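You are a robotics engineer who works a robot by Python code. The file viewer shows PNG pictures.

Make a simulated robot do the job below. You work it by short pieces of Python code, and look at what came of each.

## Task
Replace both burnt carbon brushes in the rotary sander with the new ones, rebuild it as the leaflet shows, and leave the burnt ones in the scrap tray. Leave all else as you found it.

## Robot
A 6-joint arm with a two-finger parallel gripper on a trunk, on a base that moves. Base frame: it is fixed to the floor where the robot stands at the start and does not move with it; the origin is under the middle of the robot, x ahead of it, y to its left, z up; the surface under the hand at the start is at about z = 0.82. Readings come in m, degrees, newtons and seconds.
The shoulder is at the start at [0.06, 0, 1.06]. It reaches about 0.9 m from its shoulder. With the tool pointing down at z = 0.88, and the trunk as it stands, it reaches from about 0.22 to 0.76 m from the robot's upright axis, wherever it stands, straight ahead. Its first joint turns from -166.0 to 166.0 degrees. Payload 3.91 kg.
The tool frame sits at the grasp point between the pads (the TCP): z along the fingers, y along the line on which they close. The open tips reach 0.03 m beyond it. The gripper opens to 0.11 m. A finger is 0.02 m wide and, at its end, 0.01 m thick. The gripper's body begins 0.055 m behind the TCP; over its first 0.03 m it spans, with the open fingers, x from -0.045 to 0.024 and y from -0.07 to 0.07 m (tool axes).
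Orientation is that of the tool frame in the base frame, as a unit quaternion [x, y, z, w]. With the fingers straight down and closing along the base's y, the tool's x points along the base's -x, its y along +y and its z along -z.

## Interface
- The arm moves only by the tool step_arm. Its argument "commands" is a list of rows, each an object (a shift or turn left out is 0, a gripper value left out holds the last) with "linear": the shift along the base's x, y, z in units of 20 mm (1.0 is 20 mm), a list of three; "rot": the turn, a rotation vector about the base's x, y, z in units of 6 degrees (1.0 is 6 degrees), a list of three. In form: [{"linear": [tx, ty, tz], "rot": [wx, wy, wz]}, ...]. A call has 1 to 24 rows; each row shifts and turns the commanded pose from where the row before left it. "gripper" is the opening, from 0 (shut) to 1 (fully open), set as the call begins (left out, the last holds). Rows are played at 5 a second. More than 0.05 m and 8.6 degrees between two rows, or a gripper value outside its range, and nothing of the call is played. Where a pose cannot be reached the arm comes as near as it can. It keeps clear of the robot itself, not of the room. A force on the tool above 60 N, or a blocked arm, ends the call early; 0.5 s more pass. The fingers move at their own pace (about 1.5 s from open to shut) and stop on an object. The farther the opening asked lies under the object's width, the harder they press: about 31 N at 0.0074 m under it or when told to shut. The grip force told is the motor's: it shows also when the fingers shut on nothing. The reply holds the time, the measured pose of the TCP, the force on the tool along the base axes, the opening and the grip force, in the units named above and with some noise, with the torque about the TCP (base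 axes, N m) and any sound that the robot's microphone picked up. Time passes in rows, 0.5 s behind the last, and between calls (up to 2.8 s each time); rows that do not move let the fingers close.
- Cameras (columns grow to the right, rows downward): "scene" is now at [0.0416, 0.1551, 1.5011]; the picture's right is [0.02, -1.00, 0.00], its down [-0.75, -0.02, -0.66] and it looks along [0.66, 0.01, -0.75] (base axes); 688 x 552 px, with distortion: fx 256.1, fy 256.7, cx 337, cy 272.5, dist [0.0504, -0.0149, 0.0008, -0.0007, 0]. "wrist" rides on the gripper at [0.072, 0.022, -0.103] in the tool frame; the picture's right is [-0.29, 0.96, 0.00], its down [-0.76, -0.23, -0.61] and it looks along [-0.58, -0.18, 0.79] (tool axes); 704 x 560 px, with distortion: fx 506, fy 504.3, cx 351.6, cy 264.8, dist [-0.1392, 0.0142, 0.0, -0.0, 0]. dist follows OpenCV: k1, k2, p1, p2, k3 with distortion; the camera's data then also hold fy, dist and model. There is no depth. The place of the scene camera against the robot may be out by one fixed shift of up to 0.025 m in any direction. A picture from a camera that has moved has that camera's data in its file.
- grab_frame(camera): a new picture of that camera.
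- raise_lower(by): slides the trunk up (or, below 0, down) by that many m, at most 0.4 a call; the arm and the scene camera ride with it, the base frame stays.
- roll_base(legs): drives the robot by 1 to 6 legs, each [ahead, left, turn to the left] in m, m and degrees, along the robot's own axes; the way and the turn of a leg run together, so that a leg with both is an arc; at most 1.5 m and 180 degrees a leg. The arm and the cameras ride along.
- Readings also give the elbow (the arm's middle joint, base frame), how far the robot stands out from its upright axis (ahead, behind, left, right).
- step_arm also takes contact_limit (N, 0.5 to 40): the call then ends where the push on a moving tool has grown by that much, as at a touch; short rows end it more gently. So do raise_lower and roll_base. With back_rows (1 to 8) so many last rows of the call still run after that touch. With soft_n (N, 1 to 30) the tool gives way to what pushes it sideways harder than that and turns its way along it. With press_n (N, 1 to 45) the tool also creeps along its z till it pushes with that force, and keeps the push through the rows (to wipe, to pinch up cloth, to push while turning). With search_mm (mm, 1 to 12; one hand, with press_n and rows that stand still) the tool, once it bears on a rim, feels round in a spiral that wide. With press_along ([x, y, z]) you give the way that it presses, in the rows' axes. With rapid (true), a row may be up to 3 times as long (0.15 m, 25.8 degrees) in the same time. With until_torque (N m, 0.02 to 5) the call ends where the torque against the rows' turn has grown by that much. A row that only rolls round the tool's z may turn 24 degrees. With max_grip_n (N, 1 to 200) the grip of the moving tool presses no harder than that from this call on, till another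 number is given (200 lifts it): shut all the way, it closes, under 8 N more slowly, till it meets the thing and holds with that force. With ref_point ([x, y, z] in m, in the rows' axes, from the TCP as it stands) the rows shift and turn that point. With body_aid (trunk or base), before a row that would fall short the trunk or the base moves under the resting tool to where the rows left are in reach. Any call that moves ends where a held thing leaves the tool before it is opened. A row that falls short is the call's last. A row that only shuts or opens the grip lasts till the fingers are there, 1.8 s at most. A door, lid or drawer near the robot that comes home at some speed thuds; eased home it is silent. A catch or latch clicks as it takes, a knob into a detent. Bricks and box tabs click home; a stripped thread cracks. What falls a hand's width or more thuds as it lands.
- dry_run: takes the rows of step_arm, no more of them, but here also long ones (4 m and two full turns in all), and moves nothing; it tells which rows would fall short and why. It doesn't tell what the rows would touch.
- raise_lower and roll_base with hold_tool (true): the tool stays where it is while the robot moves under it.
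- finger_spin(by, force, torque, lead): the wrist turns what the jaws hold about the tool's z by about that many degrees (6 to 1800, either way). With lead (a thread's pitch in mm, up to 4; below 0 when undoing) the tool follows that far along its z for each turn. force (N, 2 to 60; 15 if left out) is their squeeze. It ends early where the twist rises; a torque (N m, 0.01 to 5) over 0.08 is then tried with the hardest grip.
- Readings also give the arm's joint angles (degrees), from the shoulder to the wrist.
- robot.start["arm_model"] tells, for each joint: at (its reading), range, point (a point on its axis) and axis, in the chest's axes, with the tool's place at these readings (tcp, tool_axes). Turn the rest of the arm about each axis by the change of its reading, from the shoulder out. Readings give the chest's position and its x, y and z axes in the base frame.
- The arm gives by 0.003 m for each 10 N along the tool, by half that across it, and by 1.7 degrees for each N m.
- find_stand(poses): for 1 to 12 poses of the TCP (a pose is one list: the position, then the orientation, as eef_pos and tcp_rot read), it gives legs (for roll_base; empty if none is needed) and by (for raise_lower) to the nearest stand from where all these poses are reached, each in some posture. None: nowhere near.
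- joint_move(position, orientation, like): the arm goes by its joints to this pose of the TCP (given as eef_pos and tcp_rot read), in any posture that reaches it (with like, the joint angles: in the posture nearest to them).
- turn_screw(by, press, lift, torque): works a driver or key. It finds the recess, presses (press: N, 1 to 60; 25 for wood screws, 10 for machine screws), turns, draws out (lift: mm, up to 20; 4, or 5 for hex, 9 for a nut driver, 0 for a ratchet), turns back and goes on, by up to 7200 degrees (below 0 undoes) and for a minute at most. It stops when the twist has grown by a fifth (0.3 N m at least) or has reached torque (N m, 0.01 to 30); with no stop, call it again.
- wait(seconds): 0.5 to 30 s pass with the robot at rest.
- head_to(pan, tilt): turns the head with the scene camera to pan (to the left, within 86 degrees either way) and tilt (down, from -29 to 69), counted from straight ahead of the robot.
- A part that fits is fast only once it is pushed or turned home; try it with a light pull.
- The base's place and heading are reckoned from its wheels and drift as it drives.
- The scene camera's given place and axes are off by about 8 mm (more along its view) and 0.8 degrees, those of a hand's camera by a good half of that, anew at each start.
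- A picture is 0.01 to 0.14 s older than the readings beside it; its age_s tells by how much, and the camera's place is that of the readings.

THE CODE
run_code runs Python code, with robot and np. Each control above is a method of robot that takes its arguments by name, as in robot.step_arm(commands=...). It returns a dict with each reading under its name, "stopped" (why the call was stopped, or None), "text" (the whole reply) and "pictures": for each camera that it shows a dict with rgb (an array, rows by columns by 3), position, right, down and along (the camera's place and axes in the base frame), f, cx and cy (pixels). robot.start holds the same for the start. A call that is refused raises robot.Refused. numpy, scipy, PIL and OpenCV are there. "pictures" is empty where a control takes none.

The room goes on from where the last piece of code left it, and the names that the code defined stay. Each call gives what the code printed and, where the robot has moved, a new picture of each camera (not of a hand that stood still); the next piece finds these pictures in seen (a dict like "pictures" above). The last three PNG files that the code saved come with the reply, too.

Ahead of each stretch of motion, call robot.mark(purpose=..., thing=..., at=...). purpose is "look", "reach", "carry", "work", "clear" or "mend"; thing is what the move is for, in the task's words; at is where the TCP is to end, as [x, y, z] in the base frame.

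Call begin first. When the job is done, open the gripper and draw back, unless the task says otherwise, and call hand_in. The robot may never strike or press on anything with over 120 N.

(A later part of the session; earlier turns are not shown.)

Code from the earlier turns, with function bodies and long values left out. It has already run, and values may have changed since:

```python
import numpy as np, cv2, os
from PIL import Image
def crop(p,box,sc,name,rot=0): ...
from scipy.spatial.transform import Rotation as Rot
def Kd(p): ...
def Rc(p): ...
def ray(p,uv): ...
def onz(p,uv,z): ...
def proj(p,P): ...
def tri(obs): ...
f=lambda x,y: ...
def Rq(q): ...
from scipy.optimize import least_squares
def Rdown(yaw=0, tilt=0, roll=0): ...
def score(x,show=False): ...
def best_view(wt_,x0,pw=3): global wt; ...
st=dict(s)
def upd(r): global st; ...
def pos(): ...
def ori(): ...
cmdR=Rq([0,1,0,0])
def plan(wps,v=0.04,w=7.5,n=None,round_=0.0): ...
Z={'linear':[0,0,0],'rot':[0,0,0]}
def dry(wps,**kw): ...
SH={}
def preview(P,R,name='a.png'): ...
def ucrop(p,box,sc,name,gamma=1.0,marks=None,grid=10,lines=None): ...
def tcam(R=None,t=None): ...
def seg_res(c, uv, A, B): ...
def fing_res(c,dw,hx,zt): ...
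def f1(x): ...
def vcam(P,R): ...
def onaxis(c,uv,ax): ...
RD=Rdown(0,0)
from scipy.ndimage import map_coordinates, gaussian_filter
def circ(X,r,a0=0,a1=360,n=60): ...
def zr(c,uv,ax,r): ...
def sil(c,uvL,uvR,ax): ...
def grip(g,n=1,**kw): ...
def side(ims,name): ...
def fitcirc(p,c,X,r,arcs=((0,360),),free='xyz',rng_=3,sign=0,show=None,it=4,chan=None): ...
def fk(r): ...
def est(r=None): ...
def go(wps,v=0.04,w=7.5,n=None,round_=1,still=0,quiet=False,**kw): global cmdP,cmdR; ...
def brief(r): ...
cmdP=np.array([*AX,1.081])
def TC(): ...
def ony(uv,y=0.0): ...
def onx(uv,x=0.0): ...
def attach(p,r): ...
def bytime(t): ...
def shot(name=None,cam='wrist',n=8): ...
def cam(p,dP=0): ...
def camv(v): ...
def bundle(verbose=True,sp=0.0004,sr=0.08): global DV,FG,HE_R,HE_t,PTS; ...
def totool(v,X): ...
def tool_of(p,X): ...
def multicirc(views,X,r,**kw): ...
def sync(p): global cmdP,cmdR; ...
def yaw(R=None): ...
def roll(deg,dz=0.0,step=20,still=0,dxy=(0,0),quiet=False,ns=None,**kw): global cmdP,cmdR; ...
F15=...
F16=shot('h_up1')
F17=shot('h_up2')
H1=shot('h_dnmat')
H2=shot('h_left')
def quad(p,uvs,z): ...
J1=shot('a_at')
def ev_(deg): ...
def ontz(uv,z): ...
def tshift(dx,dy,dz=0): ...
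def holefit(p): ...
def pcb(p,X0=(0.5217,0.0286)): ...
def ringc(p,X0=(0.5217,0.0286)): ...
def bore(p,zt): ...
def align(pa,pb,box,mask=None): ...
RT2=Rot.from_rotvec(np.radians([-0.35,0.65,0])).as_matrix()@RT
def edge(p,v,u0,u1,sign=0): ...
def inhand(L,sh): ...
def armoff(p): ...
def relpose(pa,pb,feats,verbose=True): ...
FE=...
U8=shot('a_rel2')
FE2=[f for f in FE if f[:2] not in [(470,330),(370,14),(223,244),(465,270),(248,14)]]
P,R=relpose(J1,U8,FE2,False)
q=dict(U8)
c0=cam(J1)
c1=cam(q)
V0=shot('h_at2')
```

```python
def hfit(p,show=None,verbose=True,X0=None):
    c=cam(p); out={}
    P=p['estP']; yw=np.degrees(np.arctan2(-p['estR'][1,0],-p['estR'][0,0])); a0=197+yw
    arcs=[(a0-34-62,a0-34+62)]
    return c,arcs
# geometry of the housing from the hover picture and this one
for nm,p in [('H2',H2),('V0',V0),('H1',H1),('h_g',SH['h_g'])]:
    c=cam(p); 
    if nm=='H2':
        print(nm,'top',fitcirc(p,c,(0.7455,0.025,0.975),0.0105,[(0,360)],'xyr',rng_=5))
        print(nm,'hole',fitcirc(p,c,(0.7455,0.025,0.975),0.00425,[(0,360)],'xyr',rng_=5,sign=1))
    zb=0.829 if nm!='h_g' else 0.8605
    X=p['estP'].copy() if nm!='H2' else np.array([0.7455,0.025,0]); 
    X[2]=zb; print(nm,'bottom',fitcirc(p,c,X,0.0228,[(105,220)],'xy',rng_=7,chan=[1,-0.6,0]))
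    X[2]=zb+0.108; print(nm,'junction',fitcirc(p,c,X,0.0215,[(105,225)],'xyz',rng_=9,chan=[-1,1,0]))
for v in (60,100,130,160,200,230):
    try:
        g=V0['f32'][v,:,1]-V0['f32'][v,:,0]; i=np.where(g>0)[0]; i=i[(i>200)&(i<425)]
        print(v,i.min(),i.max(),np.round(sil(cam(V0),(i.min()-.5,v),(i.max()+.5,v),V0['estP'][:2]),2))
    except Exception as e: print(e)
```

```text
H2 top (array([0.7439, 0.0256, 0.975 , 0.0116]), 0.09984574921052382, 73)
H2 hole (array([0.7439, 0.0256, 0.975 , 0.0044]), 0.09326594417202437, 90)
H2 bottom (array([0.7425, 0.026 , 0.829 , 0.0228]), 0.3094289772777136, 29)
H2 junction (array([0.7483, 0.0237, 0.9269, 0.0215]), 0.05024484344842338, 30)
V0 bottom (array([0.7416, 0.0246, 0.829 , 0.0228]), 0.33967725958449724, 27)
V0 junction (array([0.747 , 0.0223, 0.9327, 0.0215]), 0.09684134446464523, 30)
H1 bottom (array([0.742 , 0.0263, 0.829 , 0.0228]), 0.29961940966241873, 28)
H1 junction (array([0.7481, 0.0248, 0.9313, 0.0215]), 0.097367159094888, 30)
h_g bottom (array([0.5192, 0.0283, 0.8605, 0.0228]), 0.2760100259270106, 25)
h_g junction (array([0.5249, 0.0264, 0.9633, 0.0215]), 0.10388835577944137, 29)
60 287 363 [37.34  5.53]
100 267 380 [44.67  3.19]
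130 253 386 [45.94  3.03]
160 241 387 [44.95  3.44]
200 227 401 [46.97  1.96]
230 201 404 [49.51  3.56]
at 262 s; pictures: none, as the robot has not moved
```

```python
def edgepts(p,X,r,arcs,rng_=2,sign=0,chan=None):
    c=cam(p); img=gaussian_filter(p['f32'],(0.6,0.6,0)); ang=np.radians(np.concatenate([np.arange(a,b,3.) for a,b in arcs])); X=np.array(X)
    E=np.c_[np.cos(ang),np.sin(ang),0*ang]; uv=proj(c,X+r*E); T=proj(c,X+r*np.c_[np.cos(ang+.01),np.sin(ang+.01),0*ang])-uv
    N=np.c_[T[:,1],-T[:,0]]; N/=np.linalg.norm(N,axis=1,keepdims=True); N*=np.sign(((uv-proj(c,X))*N).sum(1))[:,None]
    s_=np.arange(-rng_,rng_+.01,0.1); Pq=uv[:,None]+s_[None,:,None]*N[:,None]
    samp=lambda Pq:np.stack([map_coordinates(img[...,ch],[Pq[...,1],Pq[...,0]],order=3,mode='nearest') for ch in range(3)],-1)
    g=samp(Pq+0.5*N[:,None])-samp(Pq-0.5*N[:,None])
    g=np.maximum(g@np.array(chan,float),0) if chan is not None else (np.linalg.norm(g,axis=-1) if sign==0 else np.maximum(sign*g.sum(-1),0))
    j=g.argmax(1); w=g.max(1); ok=(j>0)&(j<len(s_)-1)&(w>0.2*np.median(w)); return Pq[np.arange(len(j)),j][ok]
def circres(p,pts,X,r):
    c=cam(p); Q=np.array([onz(c,u,X[2]) for u in pts]); return (np.linalg.norm(Q[:,:2]-X[:2],axis=1)-r)*1e3
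D=[]
for p in [H2,V0]:
    c=cam(p)
    f=fitcirc(p,c,(0.7425,0.0255,0.829),0.0228,[(100,215)],'xyr',rng_=5,sign=1); print('bot',f); D.append((p,0,edgepts(p,f[0][:3],f[0][3],[(100,215)],sign=1)))
    f=fitcirc(p,c,(0.7475,0.023,0.927 if p is H2 else 0.9327),0.0215,[(95,235)],'xyz',rng_=5,chan=[-1,1,0]); print('jun',f); D.append((p,1,edgepts(p,f[0][:3],f[0][3],[(95,235)],chan=[-1,1,0])))
D.append((H2,2,edgepts(H2,(0.7439,0.0256,0.975),0.0116,[(0,360)])))
D.append((H2,3,edgepts(H2,(0.7439,0.0256,0.975),0.0044,[(0,360)],sign=1)))
f=fitcirc(V0,cam(V0),(0.7445,0.025,0.975),0.0116,[(100,200)],'xy',rng_=9,sign=1); print('top',f); D.append((V0,2,edgepts(V0,f[0][:3],f[0][3],[(100,200)],sign=1)))
def F(x,pr=False):
    out=[]
    for p,i,pts in D:
        z=[0.829,x[2],x[3],x[3]][i]; r=x[4+i]; dx=x[8:10] if p is H2 else 0
        e=circres(p,pts,np.r_[x[:2]+dx,z],r); out.append(e)
        if pr: print(i,len(e),e.mean().round(2),e.std().round(2))
    return np.r_[np.concatenate(out),x[8:10]*1e3*0.5]
so=least_squares(F,[0.7445,0.025,0.935,0.975,0.0228,0.022,0.0116,0.0044,0,0],x_scale=0.001,loss='soft_l1',f_scale=0.15); print(so.x.round(4)); F(so.x,True)
HG=so.x.copy(); print('tool offset',(tool_of(V0,np.r_[so.x[:2],0.9336])*1e3).round(2))
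```

```text
bot (array([0.7442, 0.0254, 0.829 , 0.0244]), 0.08208451939870996, 28)
jun (array([0.7483, 0.0237, 0.927 , 0.0215]), 0.08784038707314358, 35)
bot (array([0.7435, 0.0239, 0.829 , 0.0247]), 0.09504404852606335, 29)
jun (array([0.7469, 0.0224, 0.9328, 0.0215]), 0.10208202600893153, 33)
top (array([0.7428, 0.0243, 0.975 , 0.0116]), 0.10583616329040084, 20)
[0.7431 0.0241 0.9378 0.9747 0.0243 0.0203 0.0117 0.0044 0.0009 0.0014]
0 38 -0.01 0.06
1 47 -0.03 0.06
0 38 0.01 0.07
1 44 0.03 0.06
2 92 0.01 0.06
3 120 -0.0 0.04
2 27 -0.03 0.05
tool offset [ 1.22 -1.07 -0.  ]
at 262 s; pictures: none, as the robot has not moved
```

```python
def hfit(p,zb,X=None,verbose=True):
    """axis points (bottom, junction, top) of the housing whose bottom rim is at zb"""
    c=cam(p); yw=np.degrees(np.arctan2(-p['estR'][1,0],-p['estR'][0,0])); X=p['estP'][:2] if X is None else X; out={}
    for nm,dz,r,arc,kw in [('bot',0,0.0243,(105,215),dict(chan=[1,-.5,0.2],rng_=4)),('jun',0.1088,0.0203,(95,235),dict(chan=[-1,1,0],rng_=12)),('top',0.1457,0.0117,(100,200),dict(sign=1,rng_=14))]:
        if nm=='jun': kw=dict(chan=[-1,1,0],rng_=12)
        f=fitcirc(p,c,np.r_[X,zb+dz],r,[(arc[0]+yw,arc[1]+yw)],'xy',**kw); out[nm]=f[0][:3]
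        if verbose: print('  ',nm,f[0][:3].round(4),'tool',(tool_of(p,f[0])*1e3).round(1),round(f[1],2),f[2])
    return out
for nm,p,zb in [('V0',V0,0.829),('H1',H1,0.8295),('h_g',SH['h_g'],0.8605),('h_330',SH['h_330'],0.8623),('h_498',SH['h_498'],0.8633),('F15',F15,0.8667),('F17',F17,1.042)]:
    print(nm,p['estP'].round(4)); hfit(p,zb)
```

```text
V0 [0.7444 0.0251 0.9336]
   bot [0.7431 0.024  0.829 ] tool [  1.6  -0.9 104.6] 0.1 28
   jun [0.7431 0.0241 0.9378] tool [ 1.2 -1.1 -4.2] 0.1 33
   top [0.7432 0.0241 0.9747] tool [  1.   -1.1 -41.1] 0.1 20
H1 [0.7451 0.026  0.9343]
   bot [0.7434 0.0258 0.8295] tool [  1.7  -0.3 104.9] 0.09 28
   jun [0.7434 0.0269 0.9383] tool [ 1.7  0.9 -3.9] 0.2 32
   top [0.7428 0.0275 0.9752] tool [  2.3   1.5 -40.8] 0.16 20
h_g [0.5211 0.0279 0.9656]
   bot [0.5208 0.028  0.8605] tool [  0.1   0.5 105.1] 0.18 26
   jun [0.5206 0.0283 0.9693] tool [ 0.5  0.4 -3.7] 0.12 31
   top [0.5202 0.0285 1.0062] tool [  0.9   0.5 -40.6] 0.08 20
h_330 [0.5231 0.0281 0.9667]
   bot [0.5208 0.0286 0.8623] tool [  2.4   0.1 104.4] 0.1 24
   jun [0.5204 0.0289 0.9711] tool [ 2.7  0.9 -4.4] 0.2 31
   top [0.5194 0.0293 1.008 ] tool [  3.6   1.5 -41.3] 0.14 19
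h_498 [0.5212 0.0289 0.9684]
   bot [0.5231 0.0281 0.8633] tool [  2.5  -0.  105.1] 0.07 19
   jun [0.5234 0.0277 0.9721] tool [ 2.4  0.7 -3.7] 0.15 29
   top [0.5239 0.0273 1.009 ] tool [  2.8   1.1 -40.6] 0.19 23
F15 [0.5215 0.0291 0.9715]
   bot [0.5213 0.0273 0.8667] tool [  1.8  -0.4 104.8] 0.22 28
   jun [0.5211 0.0272 0.9755] tool [ 1.7  0.8 -4. ] 0.22 35
   top [0.5209 0.0265 1.0124] tool [  2.4   1.4 -40.9] 0.12 23
F17 [0.5219 0.0295 1.1468]
   bot [0.5214 0.0279 1.042 ] tool [  1.4  -0.1 104.8] 0.3 26
   jun [0.5214 0.0276 1.1508] tool [ 1.7  0.8 -4. ] 0.21 35
   top [0.5213 0.027  1.1877] tool [  2.3   1.4 -40.8] 0.19 22
at 262 s; pictures: none, as the robot has not moved
```

```python
r=go([(cmdP+[0,-0.0012,0.0004],RD)],n=1,quiet=True)
r=grip(0.0)
V1=shot('h_g2'); o=hfit(V1,0.829)
R100=Rdown(100,0)
wps=[((0.7458,0.026,0.975),RD),((0.72,0.027,1.09),Rdown(25,0)),((0.62,0.029,1.155),Rdown(70,0)),((0.5228,0.0305,1.147),R100)]
print(dry(wps))
```

```text
t=263.8 F=[0.6, -0.5, -0.2] T=[0.03, -0.01, 0.01] w=0.0457 g=30.2 chest=1.0603 {'mean force': [0.16, -0.14, 0.22]} 
   bot [0.7435 0.0246 0.829 ] tool [  1.3   0.5 105. ] 0.1 28
   jun [0.7437 0.0244 0.9378] tool [ 1.1  0.2 -3.8] 0.1 32
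   top [0.7437 0.0243 0.9747] tool [  1.    0.1 -40.7] 0.11 20
every row is in reach
at 264 s; pictures: scene, wrist
```

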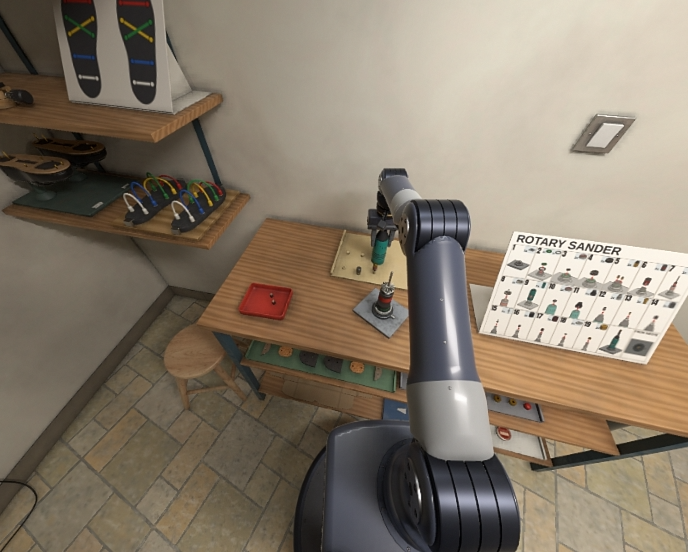

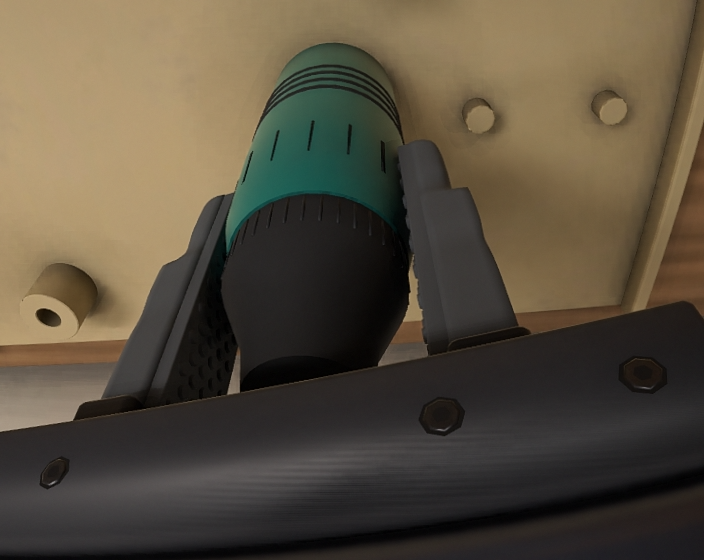

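```python
robot.mark(purpose='carry',thing='housing with nose cone',at=[0.522,0.0285,0.971])
r=go(wps,v=0.04,w=8.3,still=2)
V2=shot('h_hov2'); print(V2['estP'],np.degrees(Rot.from_matrix(V2['estR']@R100.T).as_rotvec()).round(2), st['joint angles'])
o=hfit(V2,V2['estP'][2]-0.105)
side([ucrop(p,(250,0,420,130),5,None,0.7,grid=10) for p in [F17,V2]],'a.png')
for nm,box in dict(fan=(308,15,368,40),mand=(115,45,160,90),spin=(150,105,190,145),peg=(62,108,88,130),plate=(222,30,250,58)).items(): print(nm,align(F17,V2,box))
```

```text
t=268.2 F=[-0.7, 0.8, -0.9] T=[0.0, 0.01, 0.0] w=0.0457 g=30.2 chest=1.0598 {'mean force': [0.04, -0.09, -1.27]} 
   cmd [0.5228 0.0305 1.147 ] est-cmd mm [-1.2 -1.4  0.1] deg [0.15 0.18 0.14]
[0.5216 0.0294 1.1471] [0.12 0.19 0.11] [-3.8, 19.2, 0.0, 76.1, 0.2, 84.8, -96.2]
   bot [0.521  0.0284 1.0421] tool [  1.2   0.5 105. ] 0.15 21
   jun [0.5216 0.0283 1.1509] tool [ 1.1  0.2 -3.8] 0.19 35
   top [0.5219 0.0283 1.1878] tool [  1.    0.  -40.7] 0.1 20
fan (array([ 0.34, -3.5 ]), np.float64(0.95))
mand (array([ 1.48, -3.37]), np.float64(0.94))
spin (array([ 0.87, -4.12]), np.float64(0.98))
peg (array([ 0.93, -4.53]), np.float64(0.98))
plate (array([ 1.39, -3.7 ]), np.float64(0.99))
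at 268 s; pictures: scene, wrist, a.png
```

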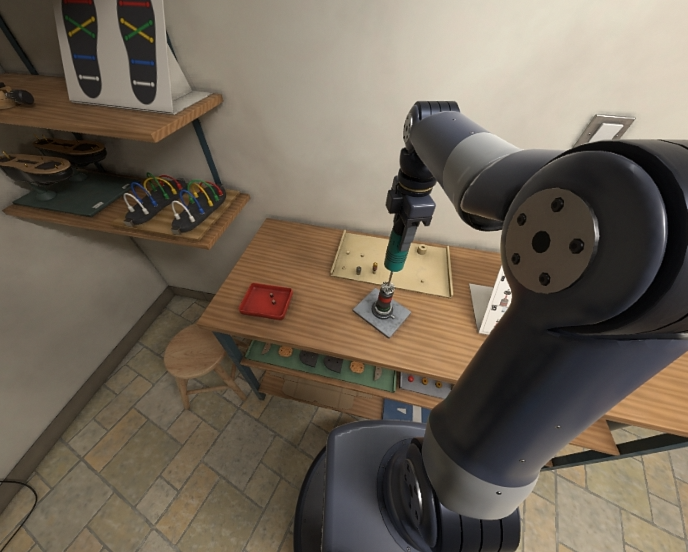

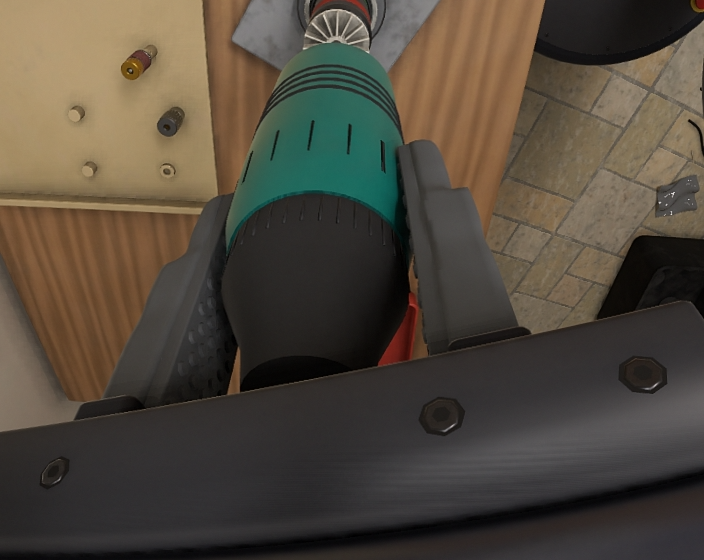

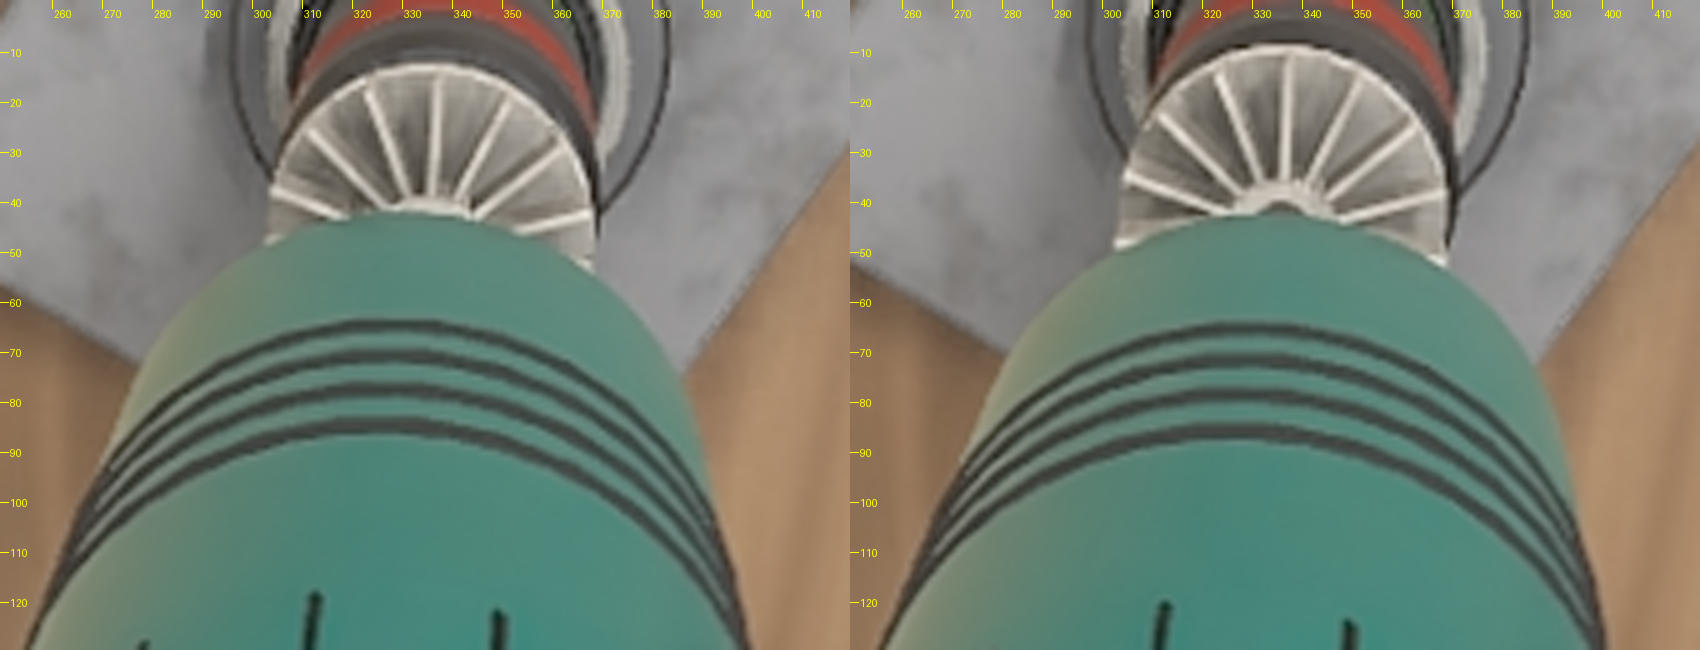

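```python
for p in [U8]:
    f=fitcirc(p,cam(p),(0.5207,0.0284,0.9465),0.018,[(100,215)],'zr',rng_=5,sign=-1); print('U8 fan',f)
    f2=fitcirc(p,cam(p),(0.5207,0.0284,0.9465),0.018,[(100,215)],'xyr',rng_=5,sign=-1); print('U8 fan',f2)
zf,rf=f[0][2:]
for nm,p in [('F17',F17),('V2',V2)]:
    g=fitcirc(p,cam(p),(0.5217,0.0286,zf),rf,[(190,335)],'xy',rng_=5,sign=-1); print(nm,'fan',g)
    g=fitcirc(p,cam(p),(0.5217,0.0286,zf),rf,[(190,335)],'xyr',rng_=5,sign=-1); print(nm,'fan',g)
for k in ['a_pre','a_left','s_pre','s_left2','s_hov2']:
    p=SH[k]; print(k,p['estP'].round(4))
```

```text
U8 fan (array([0.5207, 0.0284, 0.9477, 0.0181]), 0.1939952422075395, 27)
U8 fan (array([0.5217, 0.0279, 0.9465, 0.0184]), 0.10871766080159867, 26)
F17 fan (array([0.5222, 0.0275, 0.9477, 0.0181]), 0.12648091522757307, 37)
F17 fan (array([0.5222, 0.0281, 0.9477, 0.0185]), 0.08900047931081896, 37)
V2 fan (array([0.5221, 0.0265, 0.9477, 0.0181]), 0.10409343937038466, 37)
V2 fan (array([0.5222, 0.027 , 0.9477, 0.0184]), 0.09942491437068095, 37)
a_pre [0.507  0.0312 1.0501]
a_left [ 0.7799 -0.142   1.019 ]
s_pre [0.5224 0.0278 0.9719]
s_left2 [0.5225 0.0291 0.9728]
s_hov2 [0.522  0.0288 0.945 ]
at 268 s; pictures: none, as the robot has not moved
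```

```python
P=cmdP+[0.0007,-0.001,0]
r=go([((P[0],P[1],1.12),R100),((P[0],P[1],1.066),R100)],v=0.022,still=2)
V3=shot('h_hov3'); print(V3['estP'],np.degrees(Rot.from_matrix(V3['estR']@R100.T).as_rotvec()).round(2))
o=hfit(V3,V3['estP'][2]-0.105)
for nm,p in [('V3',V3),('F16',F16)]:
    print(nm,'pcb',pcb(p))
print('band',fitcirc(V3,cam(V3),(0.5217,0.0284,0.9212),0.0193,[(205,320)],'xy',rng_=5,chan=[1,-.5,-.5]))
hfit(F16,F16['estP'][2]-0.105)
side([ucrop(p,(250,0,420,130),5,None,0.7,grid=10) for p in [F16,V3]],'a.png')
```

```text
t=269.7 F=[0.1, -1.0, -1.0] T=[0.04, 0.0, 0.0] w=0.0457 g=30.3 chest=1.0598 {'mean force': [0.32, -0.08, -1.16]} 
   cmd [0.5235 0.0295 1.066 ] est-cmd mm [-0.8 -1.6  0.8] deg [ 0.15  0.18 -0.02]
[0.5227 0.028  1.0666] [0.16 0.14 0.02]
   bot [0.5221 0.0276 0.9616] tool [  0.6   0.5 105. ] 0.2 24
   jun [0.5227 0.0269 1.0704] tool [ 1.1  0.2 -3.8] 0.12 35
   top [0.5229 0.0269 1.1073] tool [  1.    0.1 -40.7] 0.1 20
V3 pcb (array([0.5214, 0.0259, 0.868 , 0.0192]), 0.11519090168704553, 30)
F16 pcb (array([0.5221, 0.0263, 0.868 , 0.0192]), 0.10359945725842634, 30)
band (array([0.5216, 0.0275, 0.9212, 0.0193]), 0.03359278451181365, 29)
   bot [0.5219 0.0276 0.927 ] tool [  1.1  -0.5 105. ] 0.24 28
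   jun [0.5215 0.027  1.0358] tool [ 1.6  0.8 -3.8] 0.21 35
   top [0.5213 0.0265 1.0727] tool [  2.2   1.4 -40.7] 0.13 22
at 270 s; pictures: scene, wrist, a.png
```

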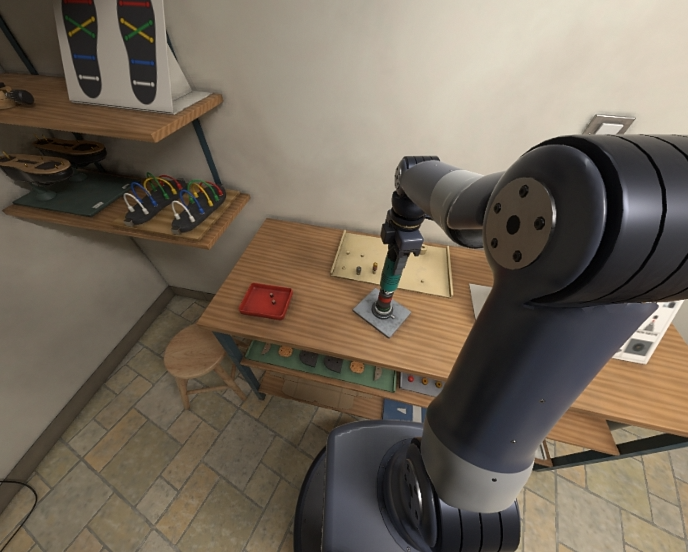

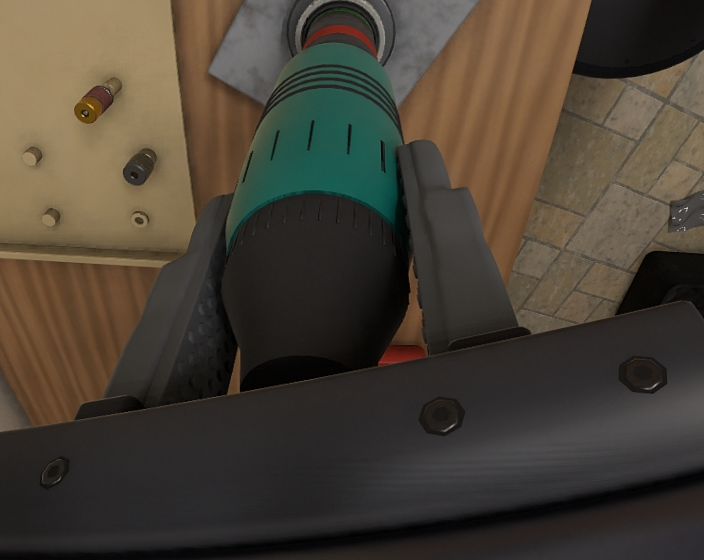

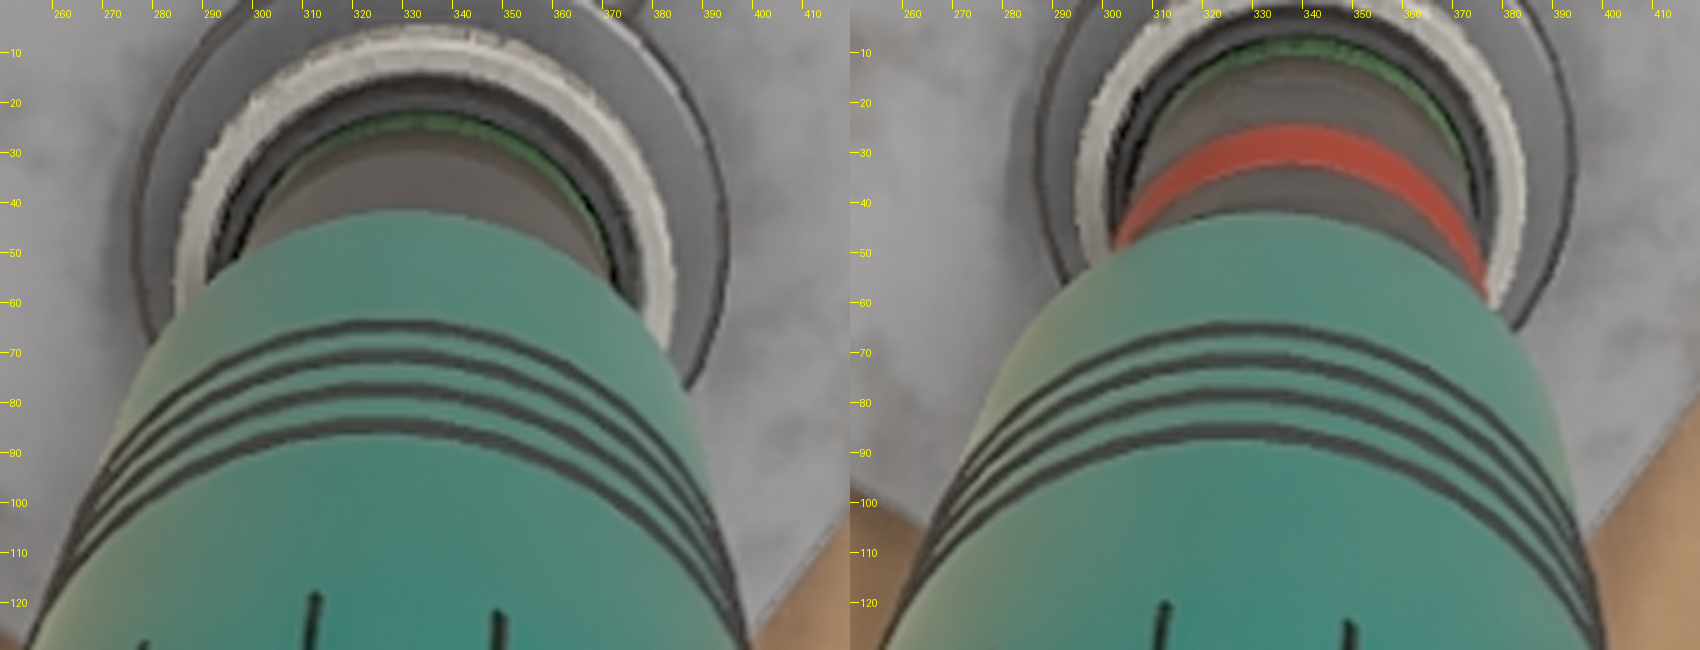

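```python
P=cmdP+[-0.0007,0.0,0]
r=go([((P[0],P[1],1.058),R100),((P[0],P[1],0.968),R100)],v=0.005,round_=0,still=1,contact_limit=3.5)
V4=shot('h_in'); print(V4['estP'],np.degrees(Rot.from_matrix(V4['estR']@R100.T).as_rotvec()).round(2))
o=hfit(V4,V4['estP'][2]-0.105)
side([ucrop(p,(240,0,430,150),4,None,0.7,grid=10) for p in [F15,V4]],'a.png')
```

```text
t=274.7 F=[-0.3, -2.3, -1.4] T=[0.02, -0.08, 0.03] w=0.0457 g=31.1 chest=1.0598  STOP: stopped in row 22: the force on the tool changed by as much as was asked; the commanded pose now lies on the row's line, as far along as the tool got
   cmd [0.5228 0.0295 0.9688] est-cmd mm [-0.2 -1.2  0. ] deg [ 0.16  0.01 -0.02]
[0.5225 0.0282 0.9685] [ 0.15  0.   -0.  ]
   bot [0.5225 0.0271 0.8635] tool [  1.4   0.3 105. ] 0.09 28
   jun [0.5224 0.027  0.9723] tool [ 1.1  0.3 -3.8] 0.11 35
   top [0.5224 0.0271 1.0092] tool [  1.    0.3 -40.7] 0.1 20
at 275 s; pictures: scene, wrist, a.png
```

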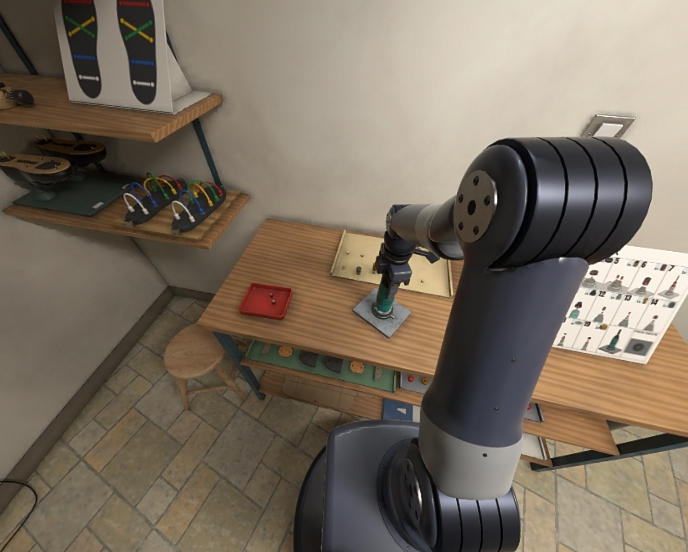

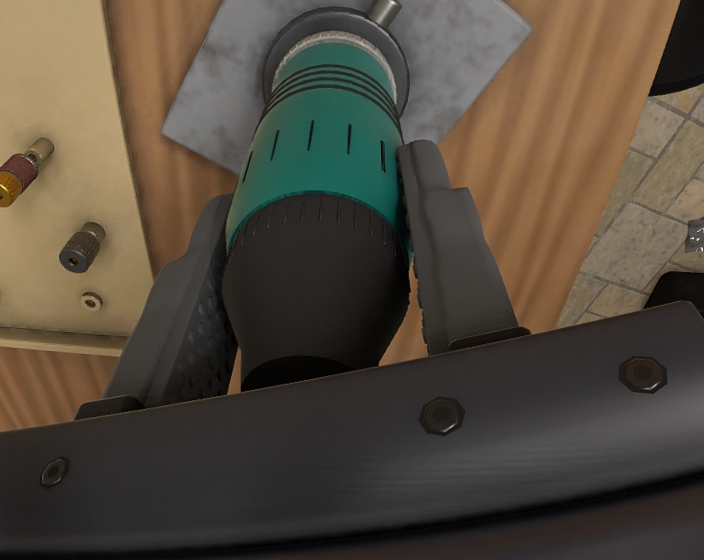

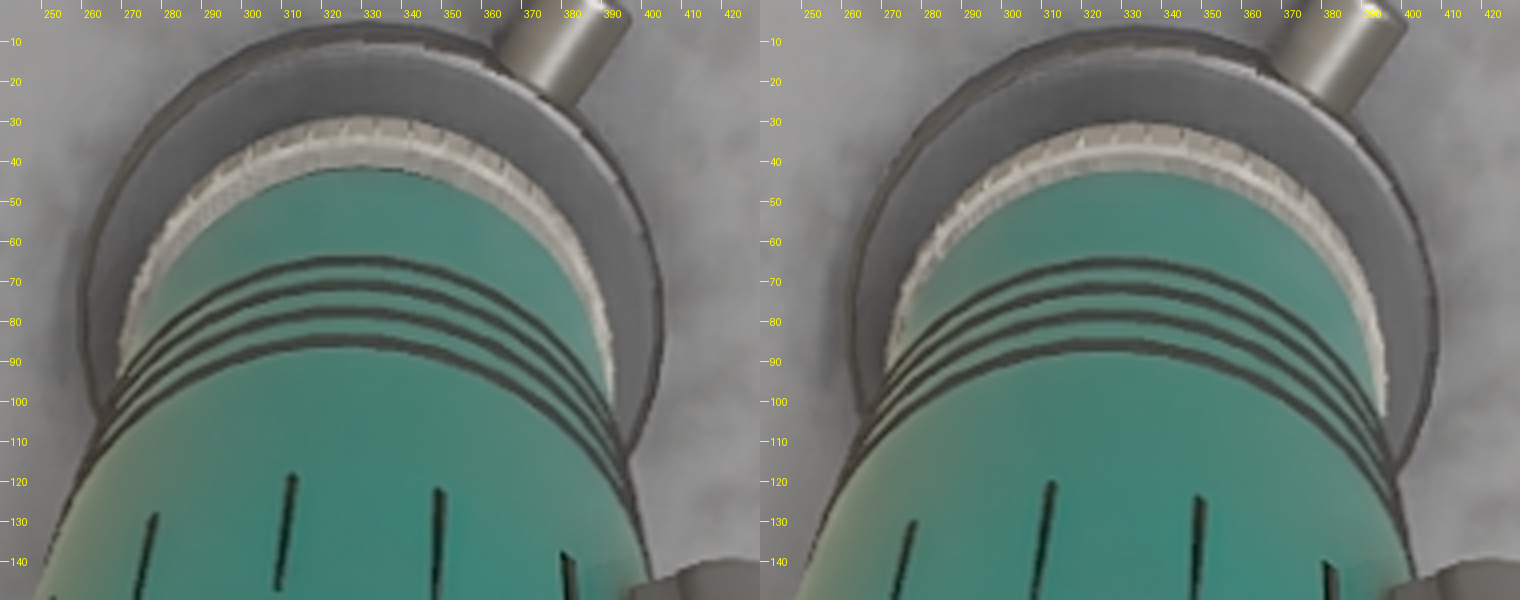

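```python
robot.mark(purpose='work',thing='housing with nose cone',at=[0.522,0.028,0.966])
r=roll(-263,dz=-0.001,dxy=(-0.0004,-0.0004),step=20,still=1,press_n=5,until_torque=0.3)
print(r['text'][:900])
V5=shot('h_s1'); print(V5['estP'],np.degrees(Rot.from_matrix(V5['estR']@Rdown(yaw(),0).T).as_rotvec()).round(2))
o=hfit(V5,V5['estP'][2]-0.105)
side([ucrop(p,(240,0,430,150),4,None,0.7,grid=10) for p in [V4,V5]],'a.png')
```

```text
t=278.0 F=[0.9, -1.3, 3.0] T=[0.02, 0.01, 0.06] w=0.0457 g=30.4 chest=1.0598  
   cmd [0.5224 0.0291 0.9678] est-cmd [-0.5 -1.3 -1.1] yaw -162.9 J7 166.6
time: 278.0
eef_pos: [0.5215, 0.028, 0.9667]
tcp_rot: [0.989, 0.149, -0.002, 0.0]
ft_force: [0.9, -1.3, 3.0]
ft_torque: [0.02, 0.01, 0.06]
width: 0.0457
grasp_force: 30.4
joint angles: [-3.7, 31.3, 0.0, 93.1, 0.0, 55.8, 166.6]
elbow: [0.2607, 0.0128, 1.386]
joints allow a turn about the tool's z of: [0.0, -340.0]
trunk travel left (down, up): [-0.5, 0.09]
robot x, y, heading: [0.0385, -0.0006, -0.1]
stands out: [0.585, 0.296, 0.296, 0.296]
chest position: [0.0402, 0.0003, 1.0598]
chest axes: [[1.0, 0.0005, -0.0006], [-0.0005, 1.0, -0.0004], [0.0006, 0.0004, 1.0]]
head pan, tilt: [1.2, 48.9]
[0.5217 0.0281 0.9666] [-0.02  0.19 -0.02]
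   bot [0.524  0.0283 0.8616] tool [  2.6   0.6 105. ] 0.17 16
   jun [0.5235 0.0279 0.9704] tool [ 1.6  0.7 -3.8] 0.23 32
   top [0.5228 0.0281 1.0073] tool [  1.    0.3 -40.7] 0.08 20
at 278 s; pictures: scene, wrist, a.png
```

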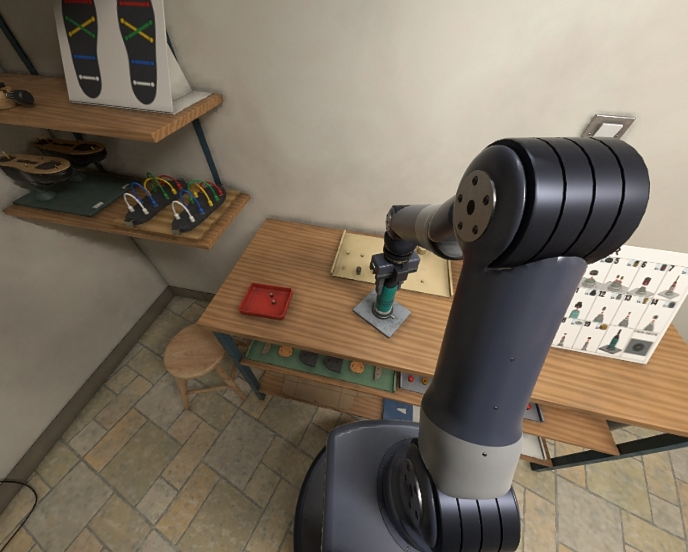

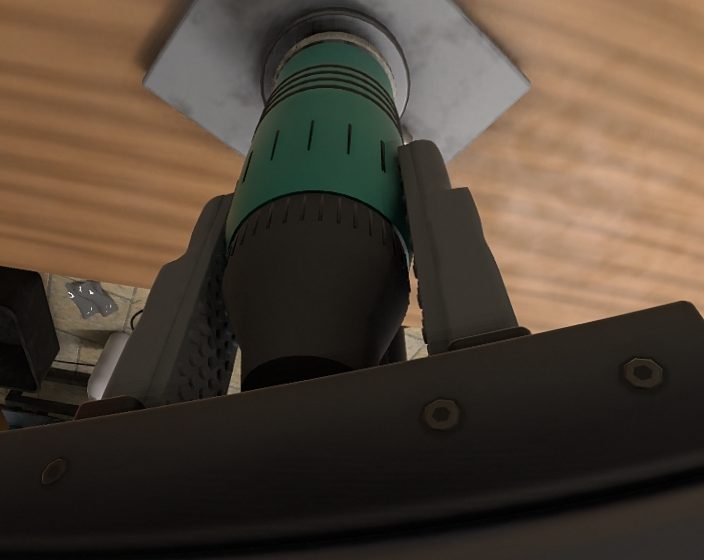

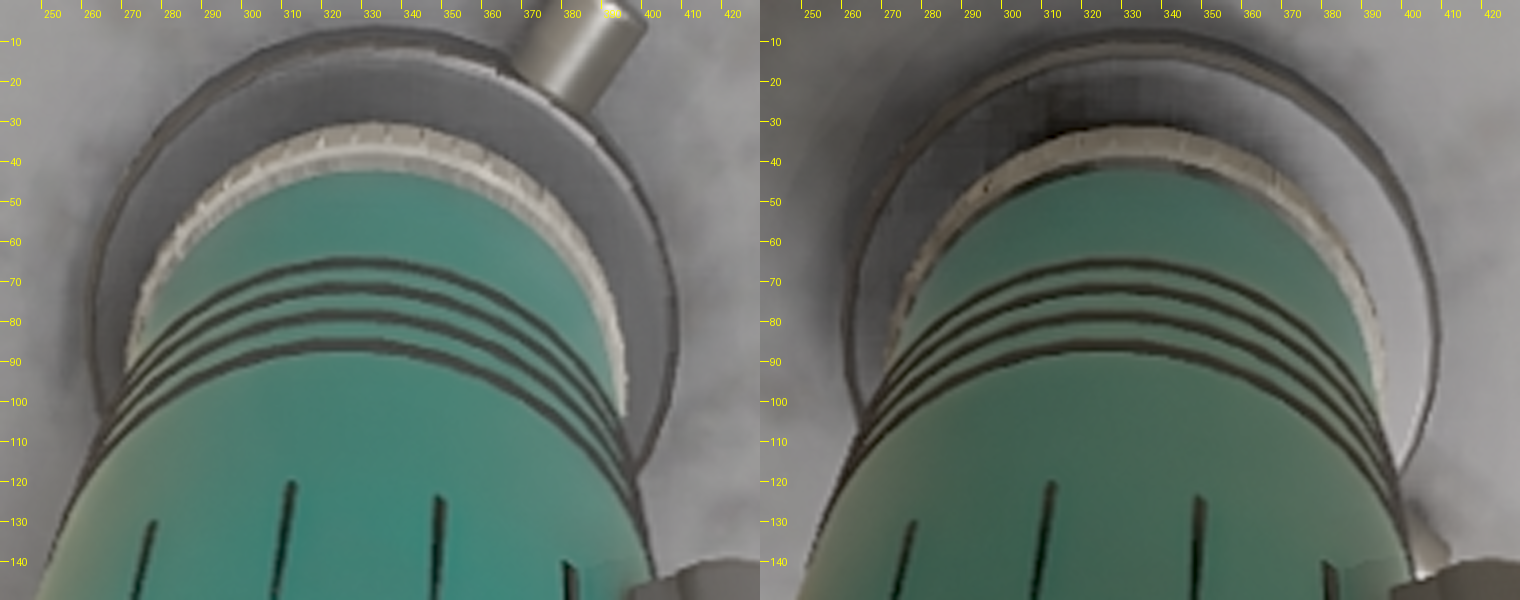

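```python
def regrip(back,dz,g):
    global cmdP,cmdR
    n=int(np.ceil((back-8)/23.5))
    rows=[Z,dict(linear=[0,0,dz/0.02],rot=[0,0,8/6])]+[dict(linear=[0,0,0],rot=[0,0,(back-8)/n/6])]*n
    r=upd(robot.step_arm(commands=rows,gripper=g)); brief(r)
    if r['stopped']: return r
    cmdP=cmdP+[0,0,dz]; cmdR=Rot.from_euler('z',back,degrees=True).as_matrix()@cmdR
    return grip(0.0)
cmdP[2]=est()[2]-0.0015
r=regrip(328,0.003,0.54)
V6=shot('h_s2a'); print(V6['estP'],yaw())
if not r['stopped'] and abs(r['width']-0.0457)<0.002:
    r=roll(-328,dz=-0.001,step=18,still=1,press_n=6,until_torque=0.3)
    V7=shot('h_s2'); print(V7['estP'],np.degrees(Rot.from_matrix(V7['estR']@Rdown(yaw(),0).T).as_rotvec()).round(2))
    side([ucrop(p,(200,0,460,400),2,None,0.7,grid=20) for p in [V5,V6,V7]],'a.png')
```

```text
t=281.9 F=[0.1, 0.0, 0.0] T=[-0.04, 0.01, -0.01] w=0.0594 g=0.0 chest=1.0598  
t=282.9 F=[0.4, 0.6, 0.4] T=[0.0, -0.04, -0.03] w=0.0459 g=31.4 chest=1.0598 {'mean force': [0.55, 0.65, -0.1]} 
[0.5218 0.0276 0.9674] 165.29518313059273
t=287.2 F=[0.4, -0.7, 5.1] T=[0.09, 0.0, 0.04] w=0.0459 g=30.7 chest=1.0599  
   cmd [0.5224 0.0291 0.9672] est-cmd [ 0.  -2.  -1.6] yaw -162.6 J7 166.2
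[0.522  0.0274 0.9655] [ 0.09  0.09 -0.01]
at 287 s; pictures: scene, wrist, a.png
```

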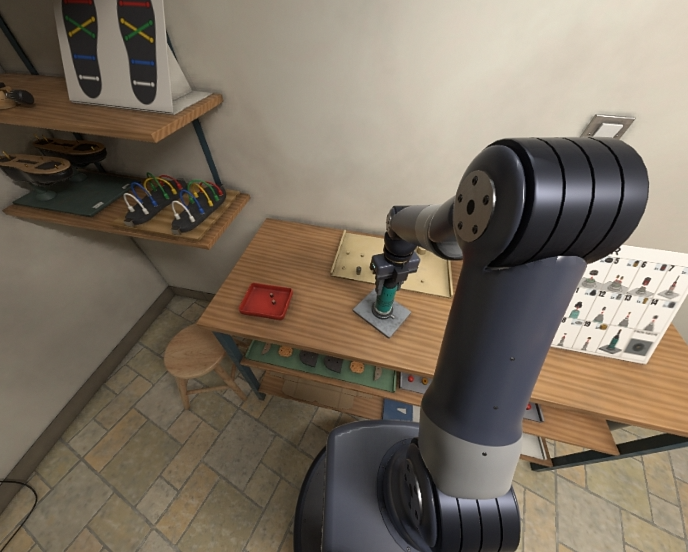

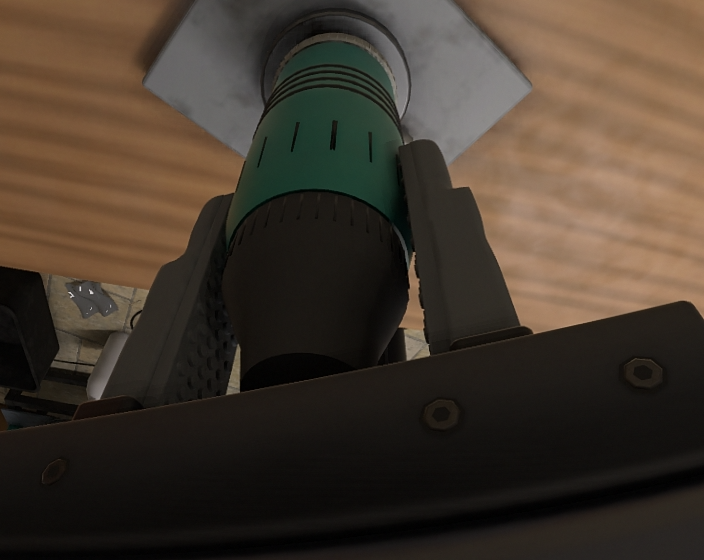

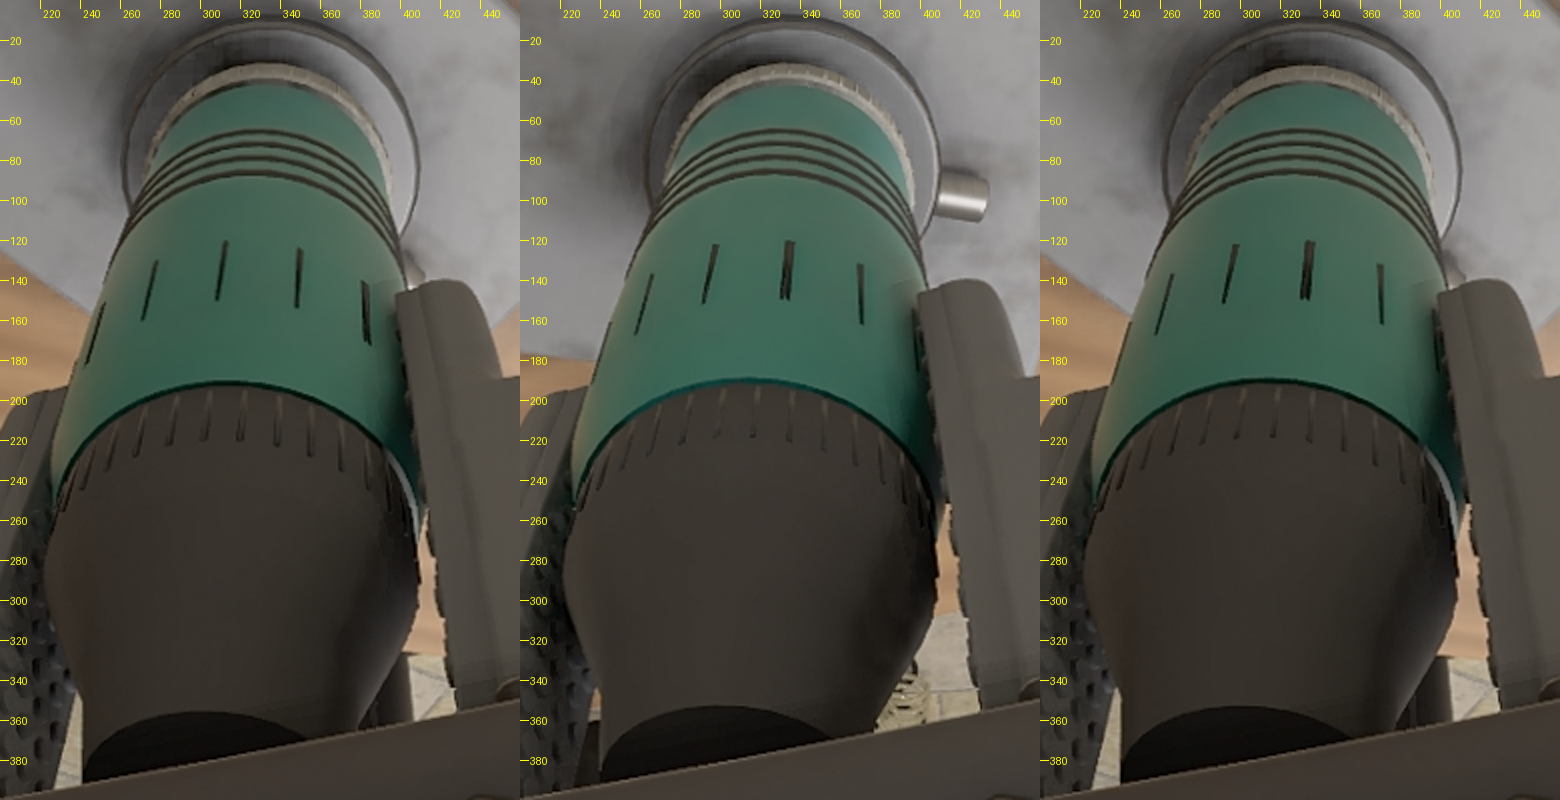

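```python
side([ucrop(p,(290,0,380,60),6,None,0.6,grid=10) for p in [SH['h_g'],V7,V6]],'a.png')
side([ucrop(p,(290,0,380,60),6,None,0.6,grid=10) for p in [SH['h_330'],SH['h_498'],SH['h_658']]],'b.png')
for nm,p in [('h_g',SH['h_g']),('h_330',SH['h_330']),('h_498',SH['h_498']),('h_658',SH['h_658']),('V4',V4),('V5',V5),('V6',V6),('V7',V7)]:
    a=gaussian_filter(p['f32'],(0.4,2.0,0))[:,331]; g=np.linalg.norm(np.diff(a,axis=0),axis=1)
    pk=[i for i in range(2,68) if g[i]>g[i-1] and g[i]>=g[i+1] and g[i]>6]
    print(nm,[round(i+.5+0.5*(g[i-1]-g[i+1])/(g[i-1]-2*g[i]+g[i+1]),1) for i in pk])
```

```text
h_g [np.float32(7.3), np.float32(11.3), np.float32(16.8), np.float32(19.4), np.float32(29.0), np.float32(32.6), np.float32(36.2), np.float32(40.6), np.float32(43.5), np.float32(45.3), np.float32(66.6)]
h_330 [np.float32(5.3), np.float32(10.9), np.float32(13.5), np.float32(21.7), np.float32(25.5), np.float32(29.7), np.float32(32.6), np.float32(34.4), np.float32(37.0), np.float32(39.6), np.float32(60.9), np.float32(63.7), np.float32(67.2)]
h_498 [np.float32(4.4), np.float32(7.5), np.float32(11.7), np.float32(15.6), np.float32(20.0), np.float32(24.5), np.float32(28.7), np.float32(33.5), np.float32(36.3), np.float32(39.3), np.float32(61.2), np.float32(63.5), np.float32(67.3)]
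h_658 [np.float32(2.2), np.float32(4.5), np.float32(6.6), np.float32(9.2), np.float32(12.6), np.float32(25.7), np.float32(27.1), np.float32(31.2), np.float32(33.8), np.float32(35.7), np.float32(38.3), np.float32(42.5), np.float32(63.5), np.float32(66.2)]
V4 [np.float32(3.4), np.float32(5.9), np.float32(11.4), np.float32(14.4), np.float32(16.7), np.float32(30.4), np.float32(35.4), np.float32(37.7), np.float32(42.3), np.float32(63.9), np.float32(66.7)]
V5 [np.float32(6.5), np.float32(10.4), np.float32(12.9), np.float32(14.4), np.float32(18.2), np.float32(27.9), np.float32(31.3), np.float32(36.3), np.float32(38.6), np.float32(41.8), np.float32(64.3), np.float32(66.7)]
V6 [np.float32(3.2), np.float32(6.5), np.float32(10.4), np.float32(14.4), np.float32(16.7), np.float32(18.2), np.float32(20.6), np.float32(24.6), np.float32(26.6), np.float32(31.4), np.float32(36.3), np.float32(38.6), np.float32(42.4), np.float32(63.8), np.float32(66.4)]
V7 [np.float32(7.4), np.float32(11.3), np.float32(13.5), np.float32(15.5), np.float32(18.6), np.float32(29.2), np.float32(32.4), np.float32(37.4), np.float32(39.6), np.float32(63.8), np.float32(66.4)]
at 287 s; pictures: a.png, b.png
```

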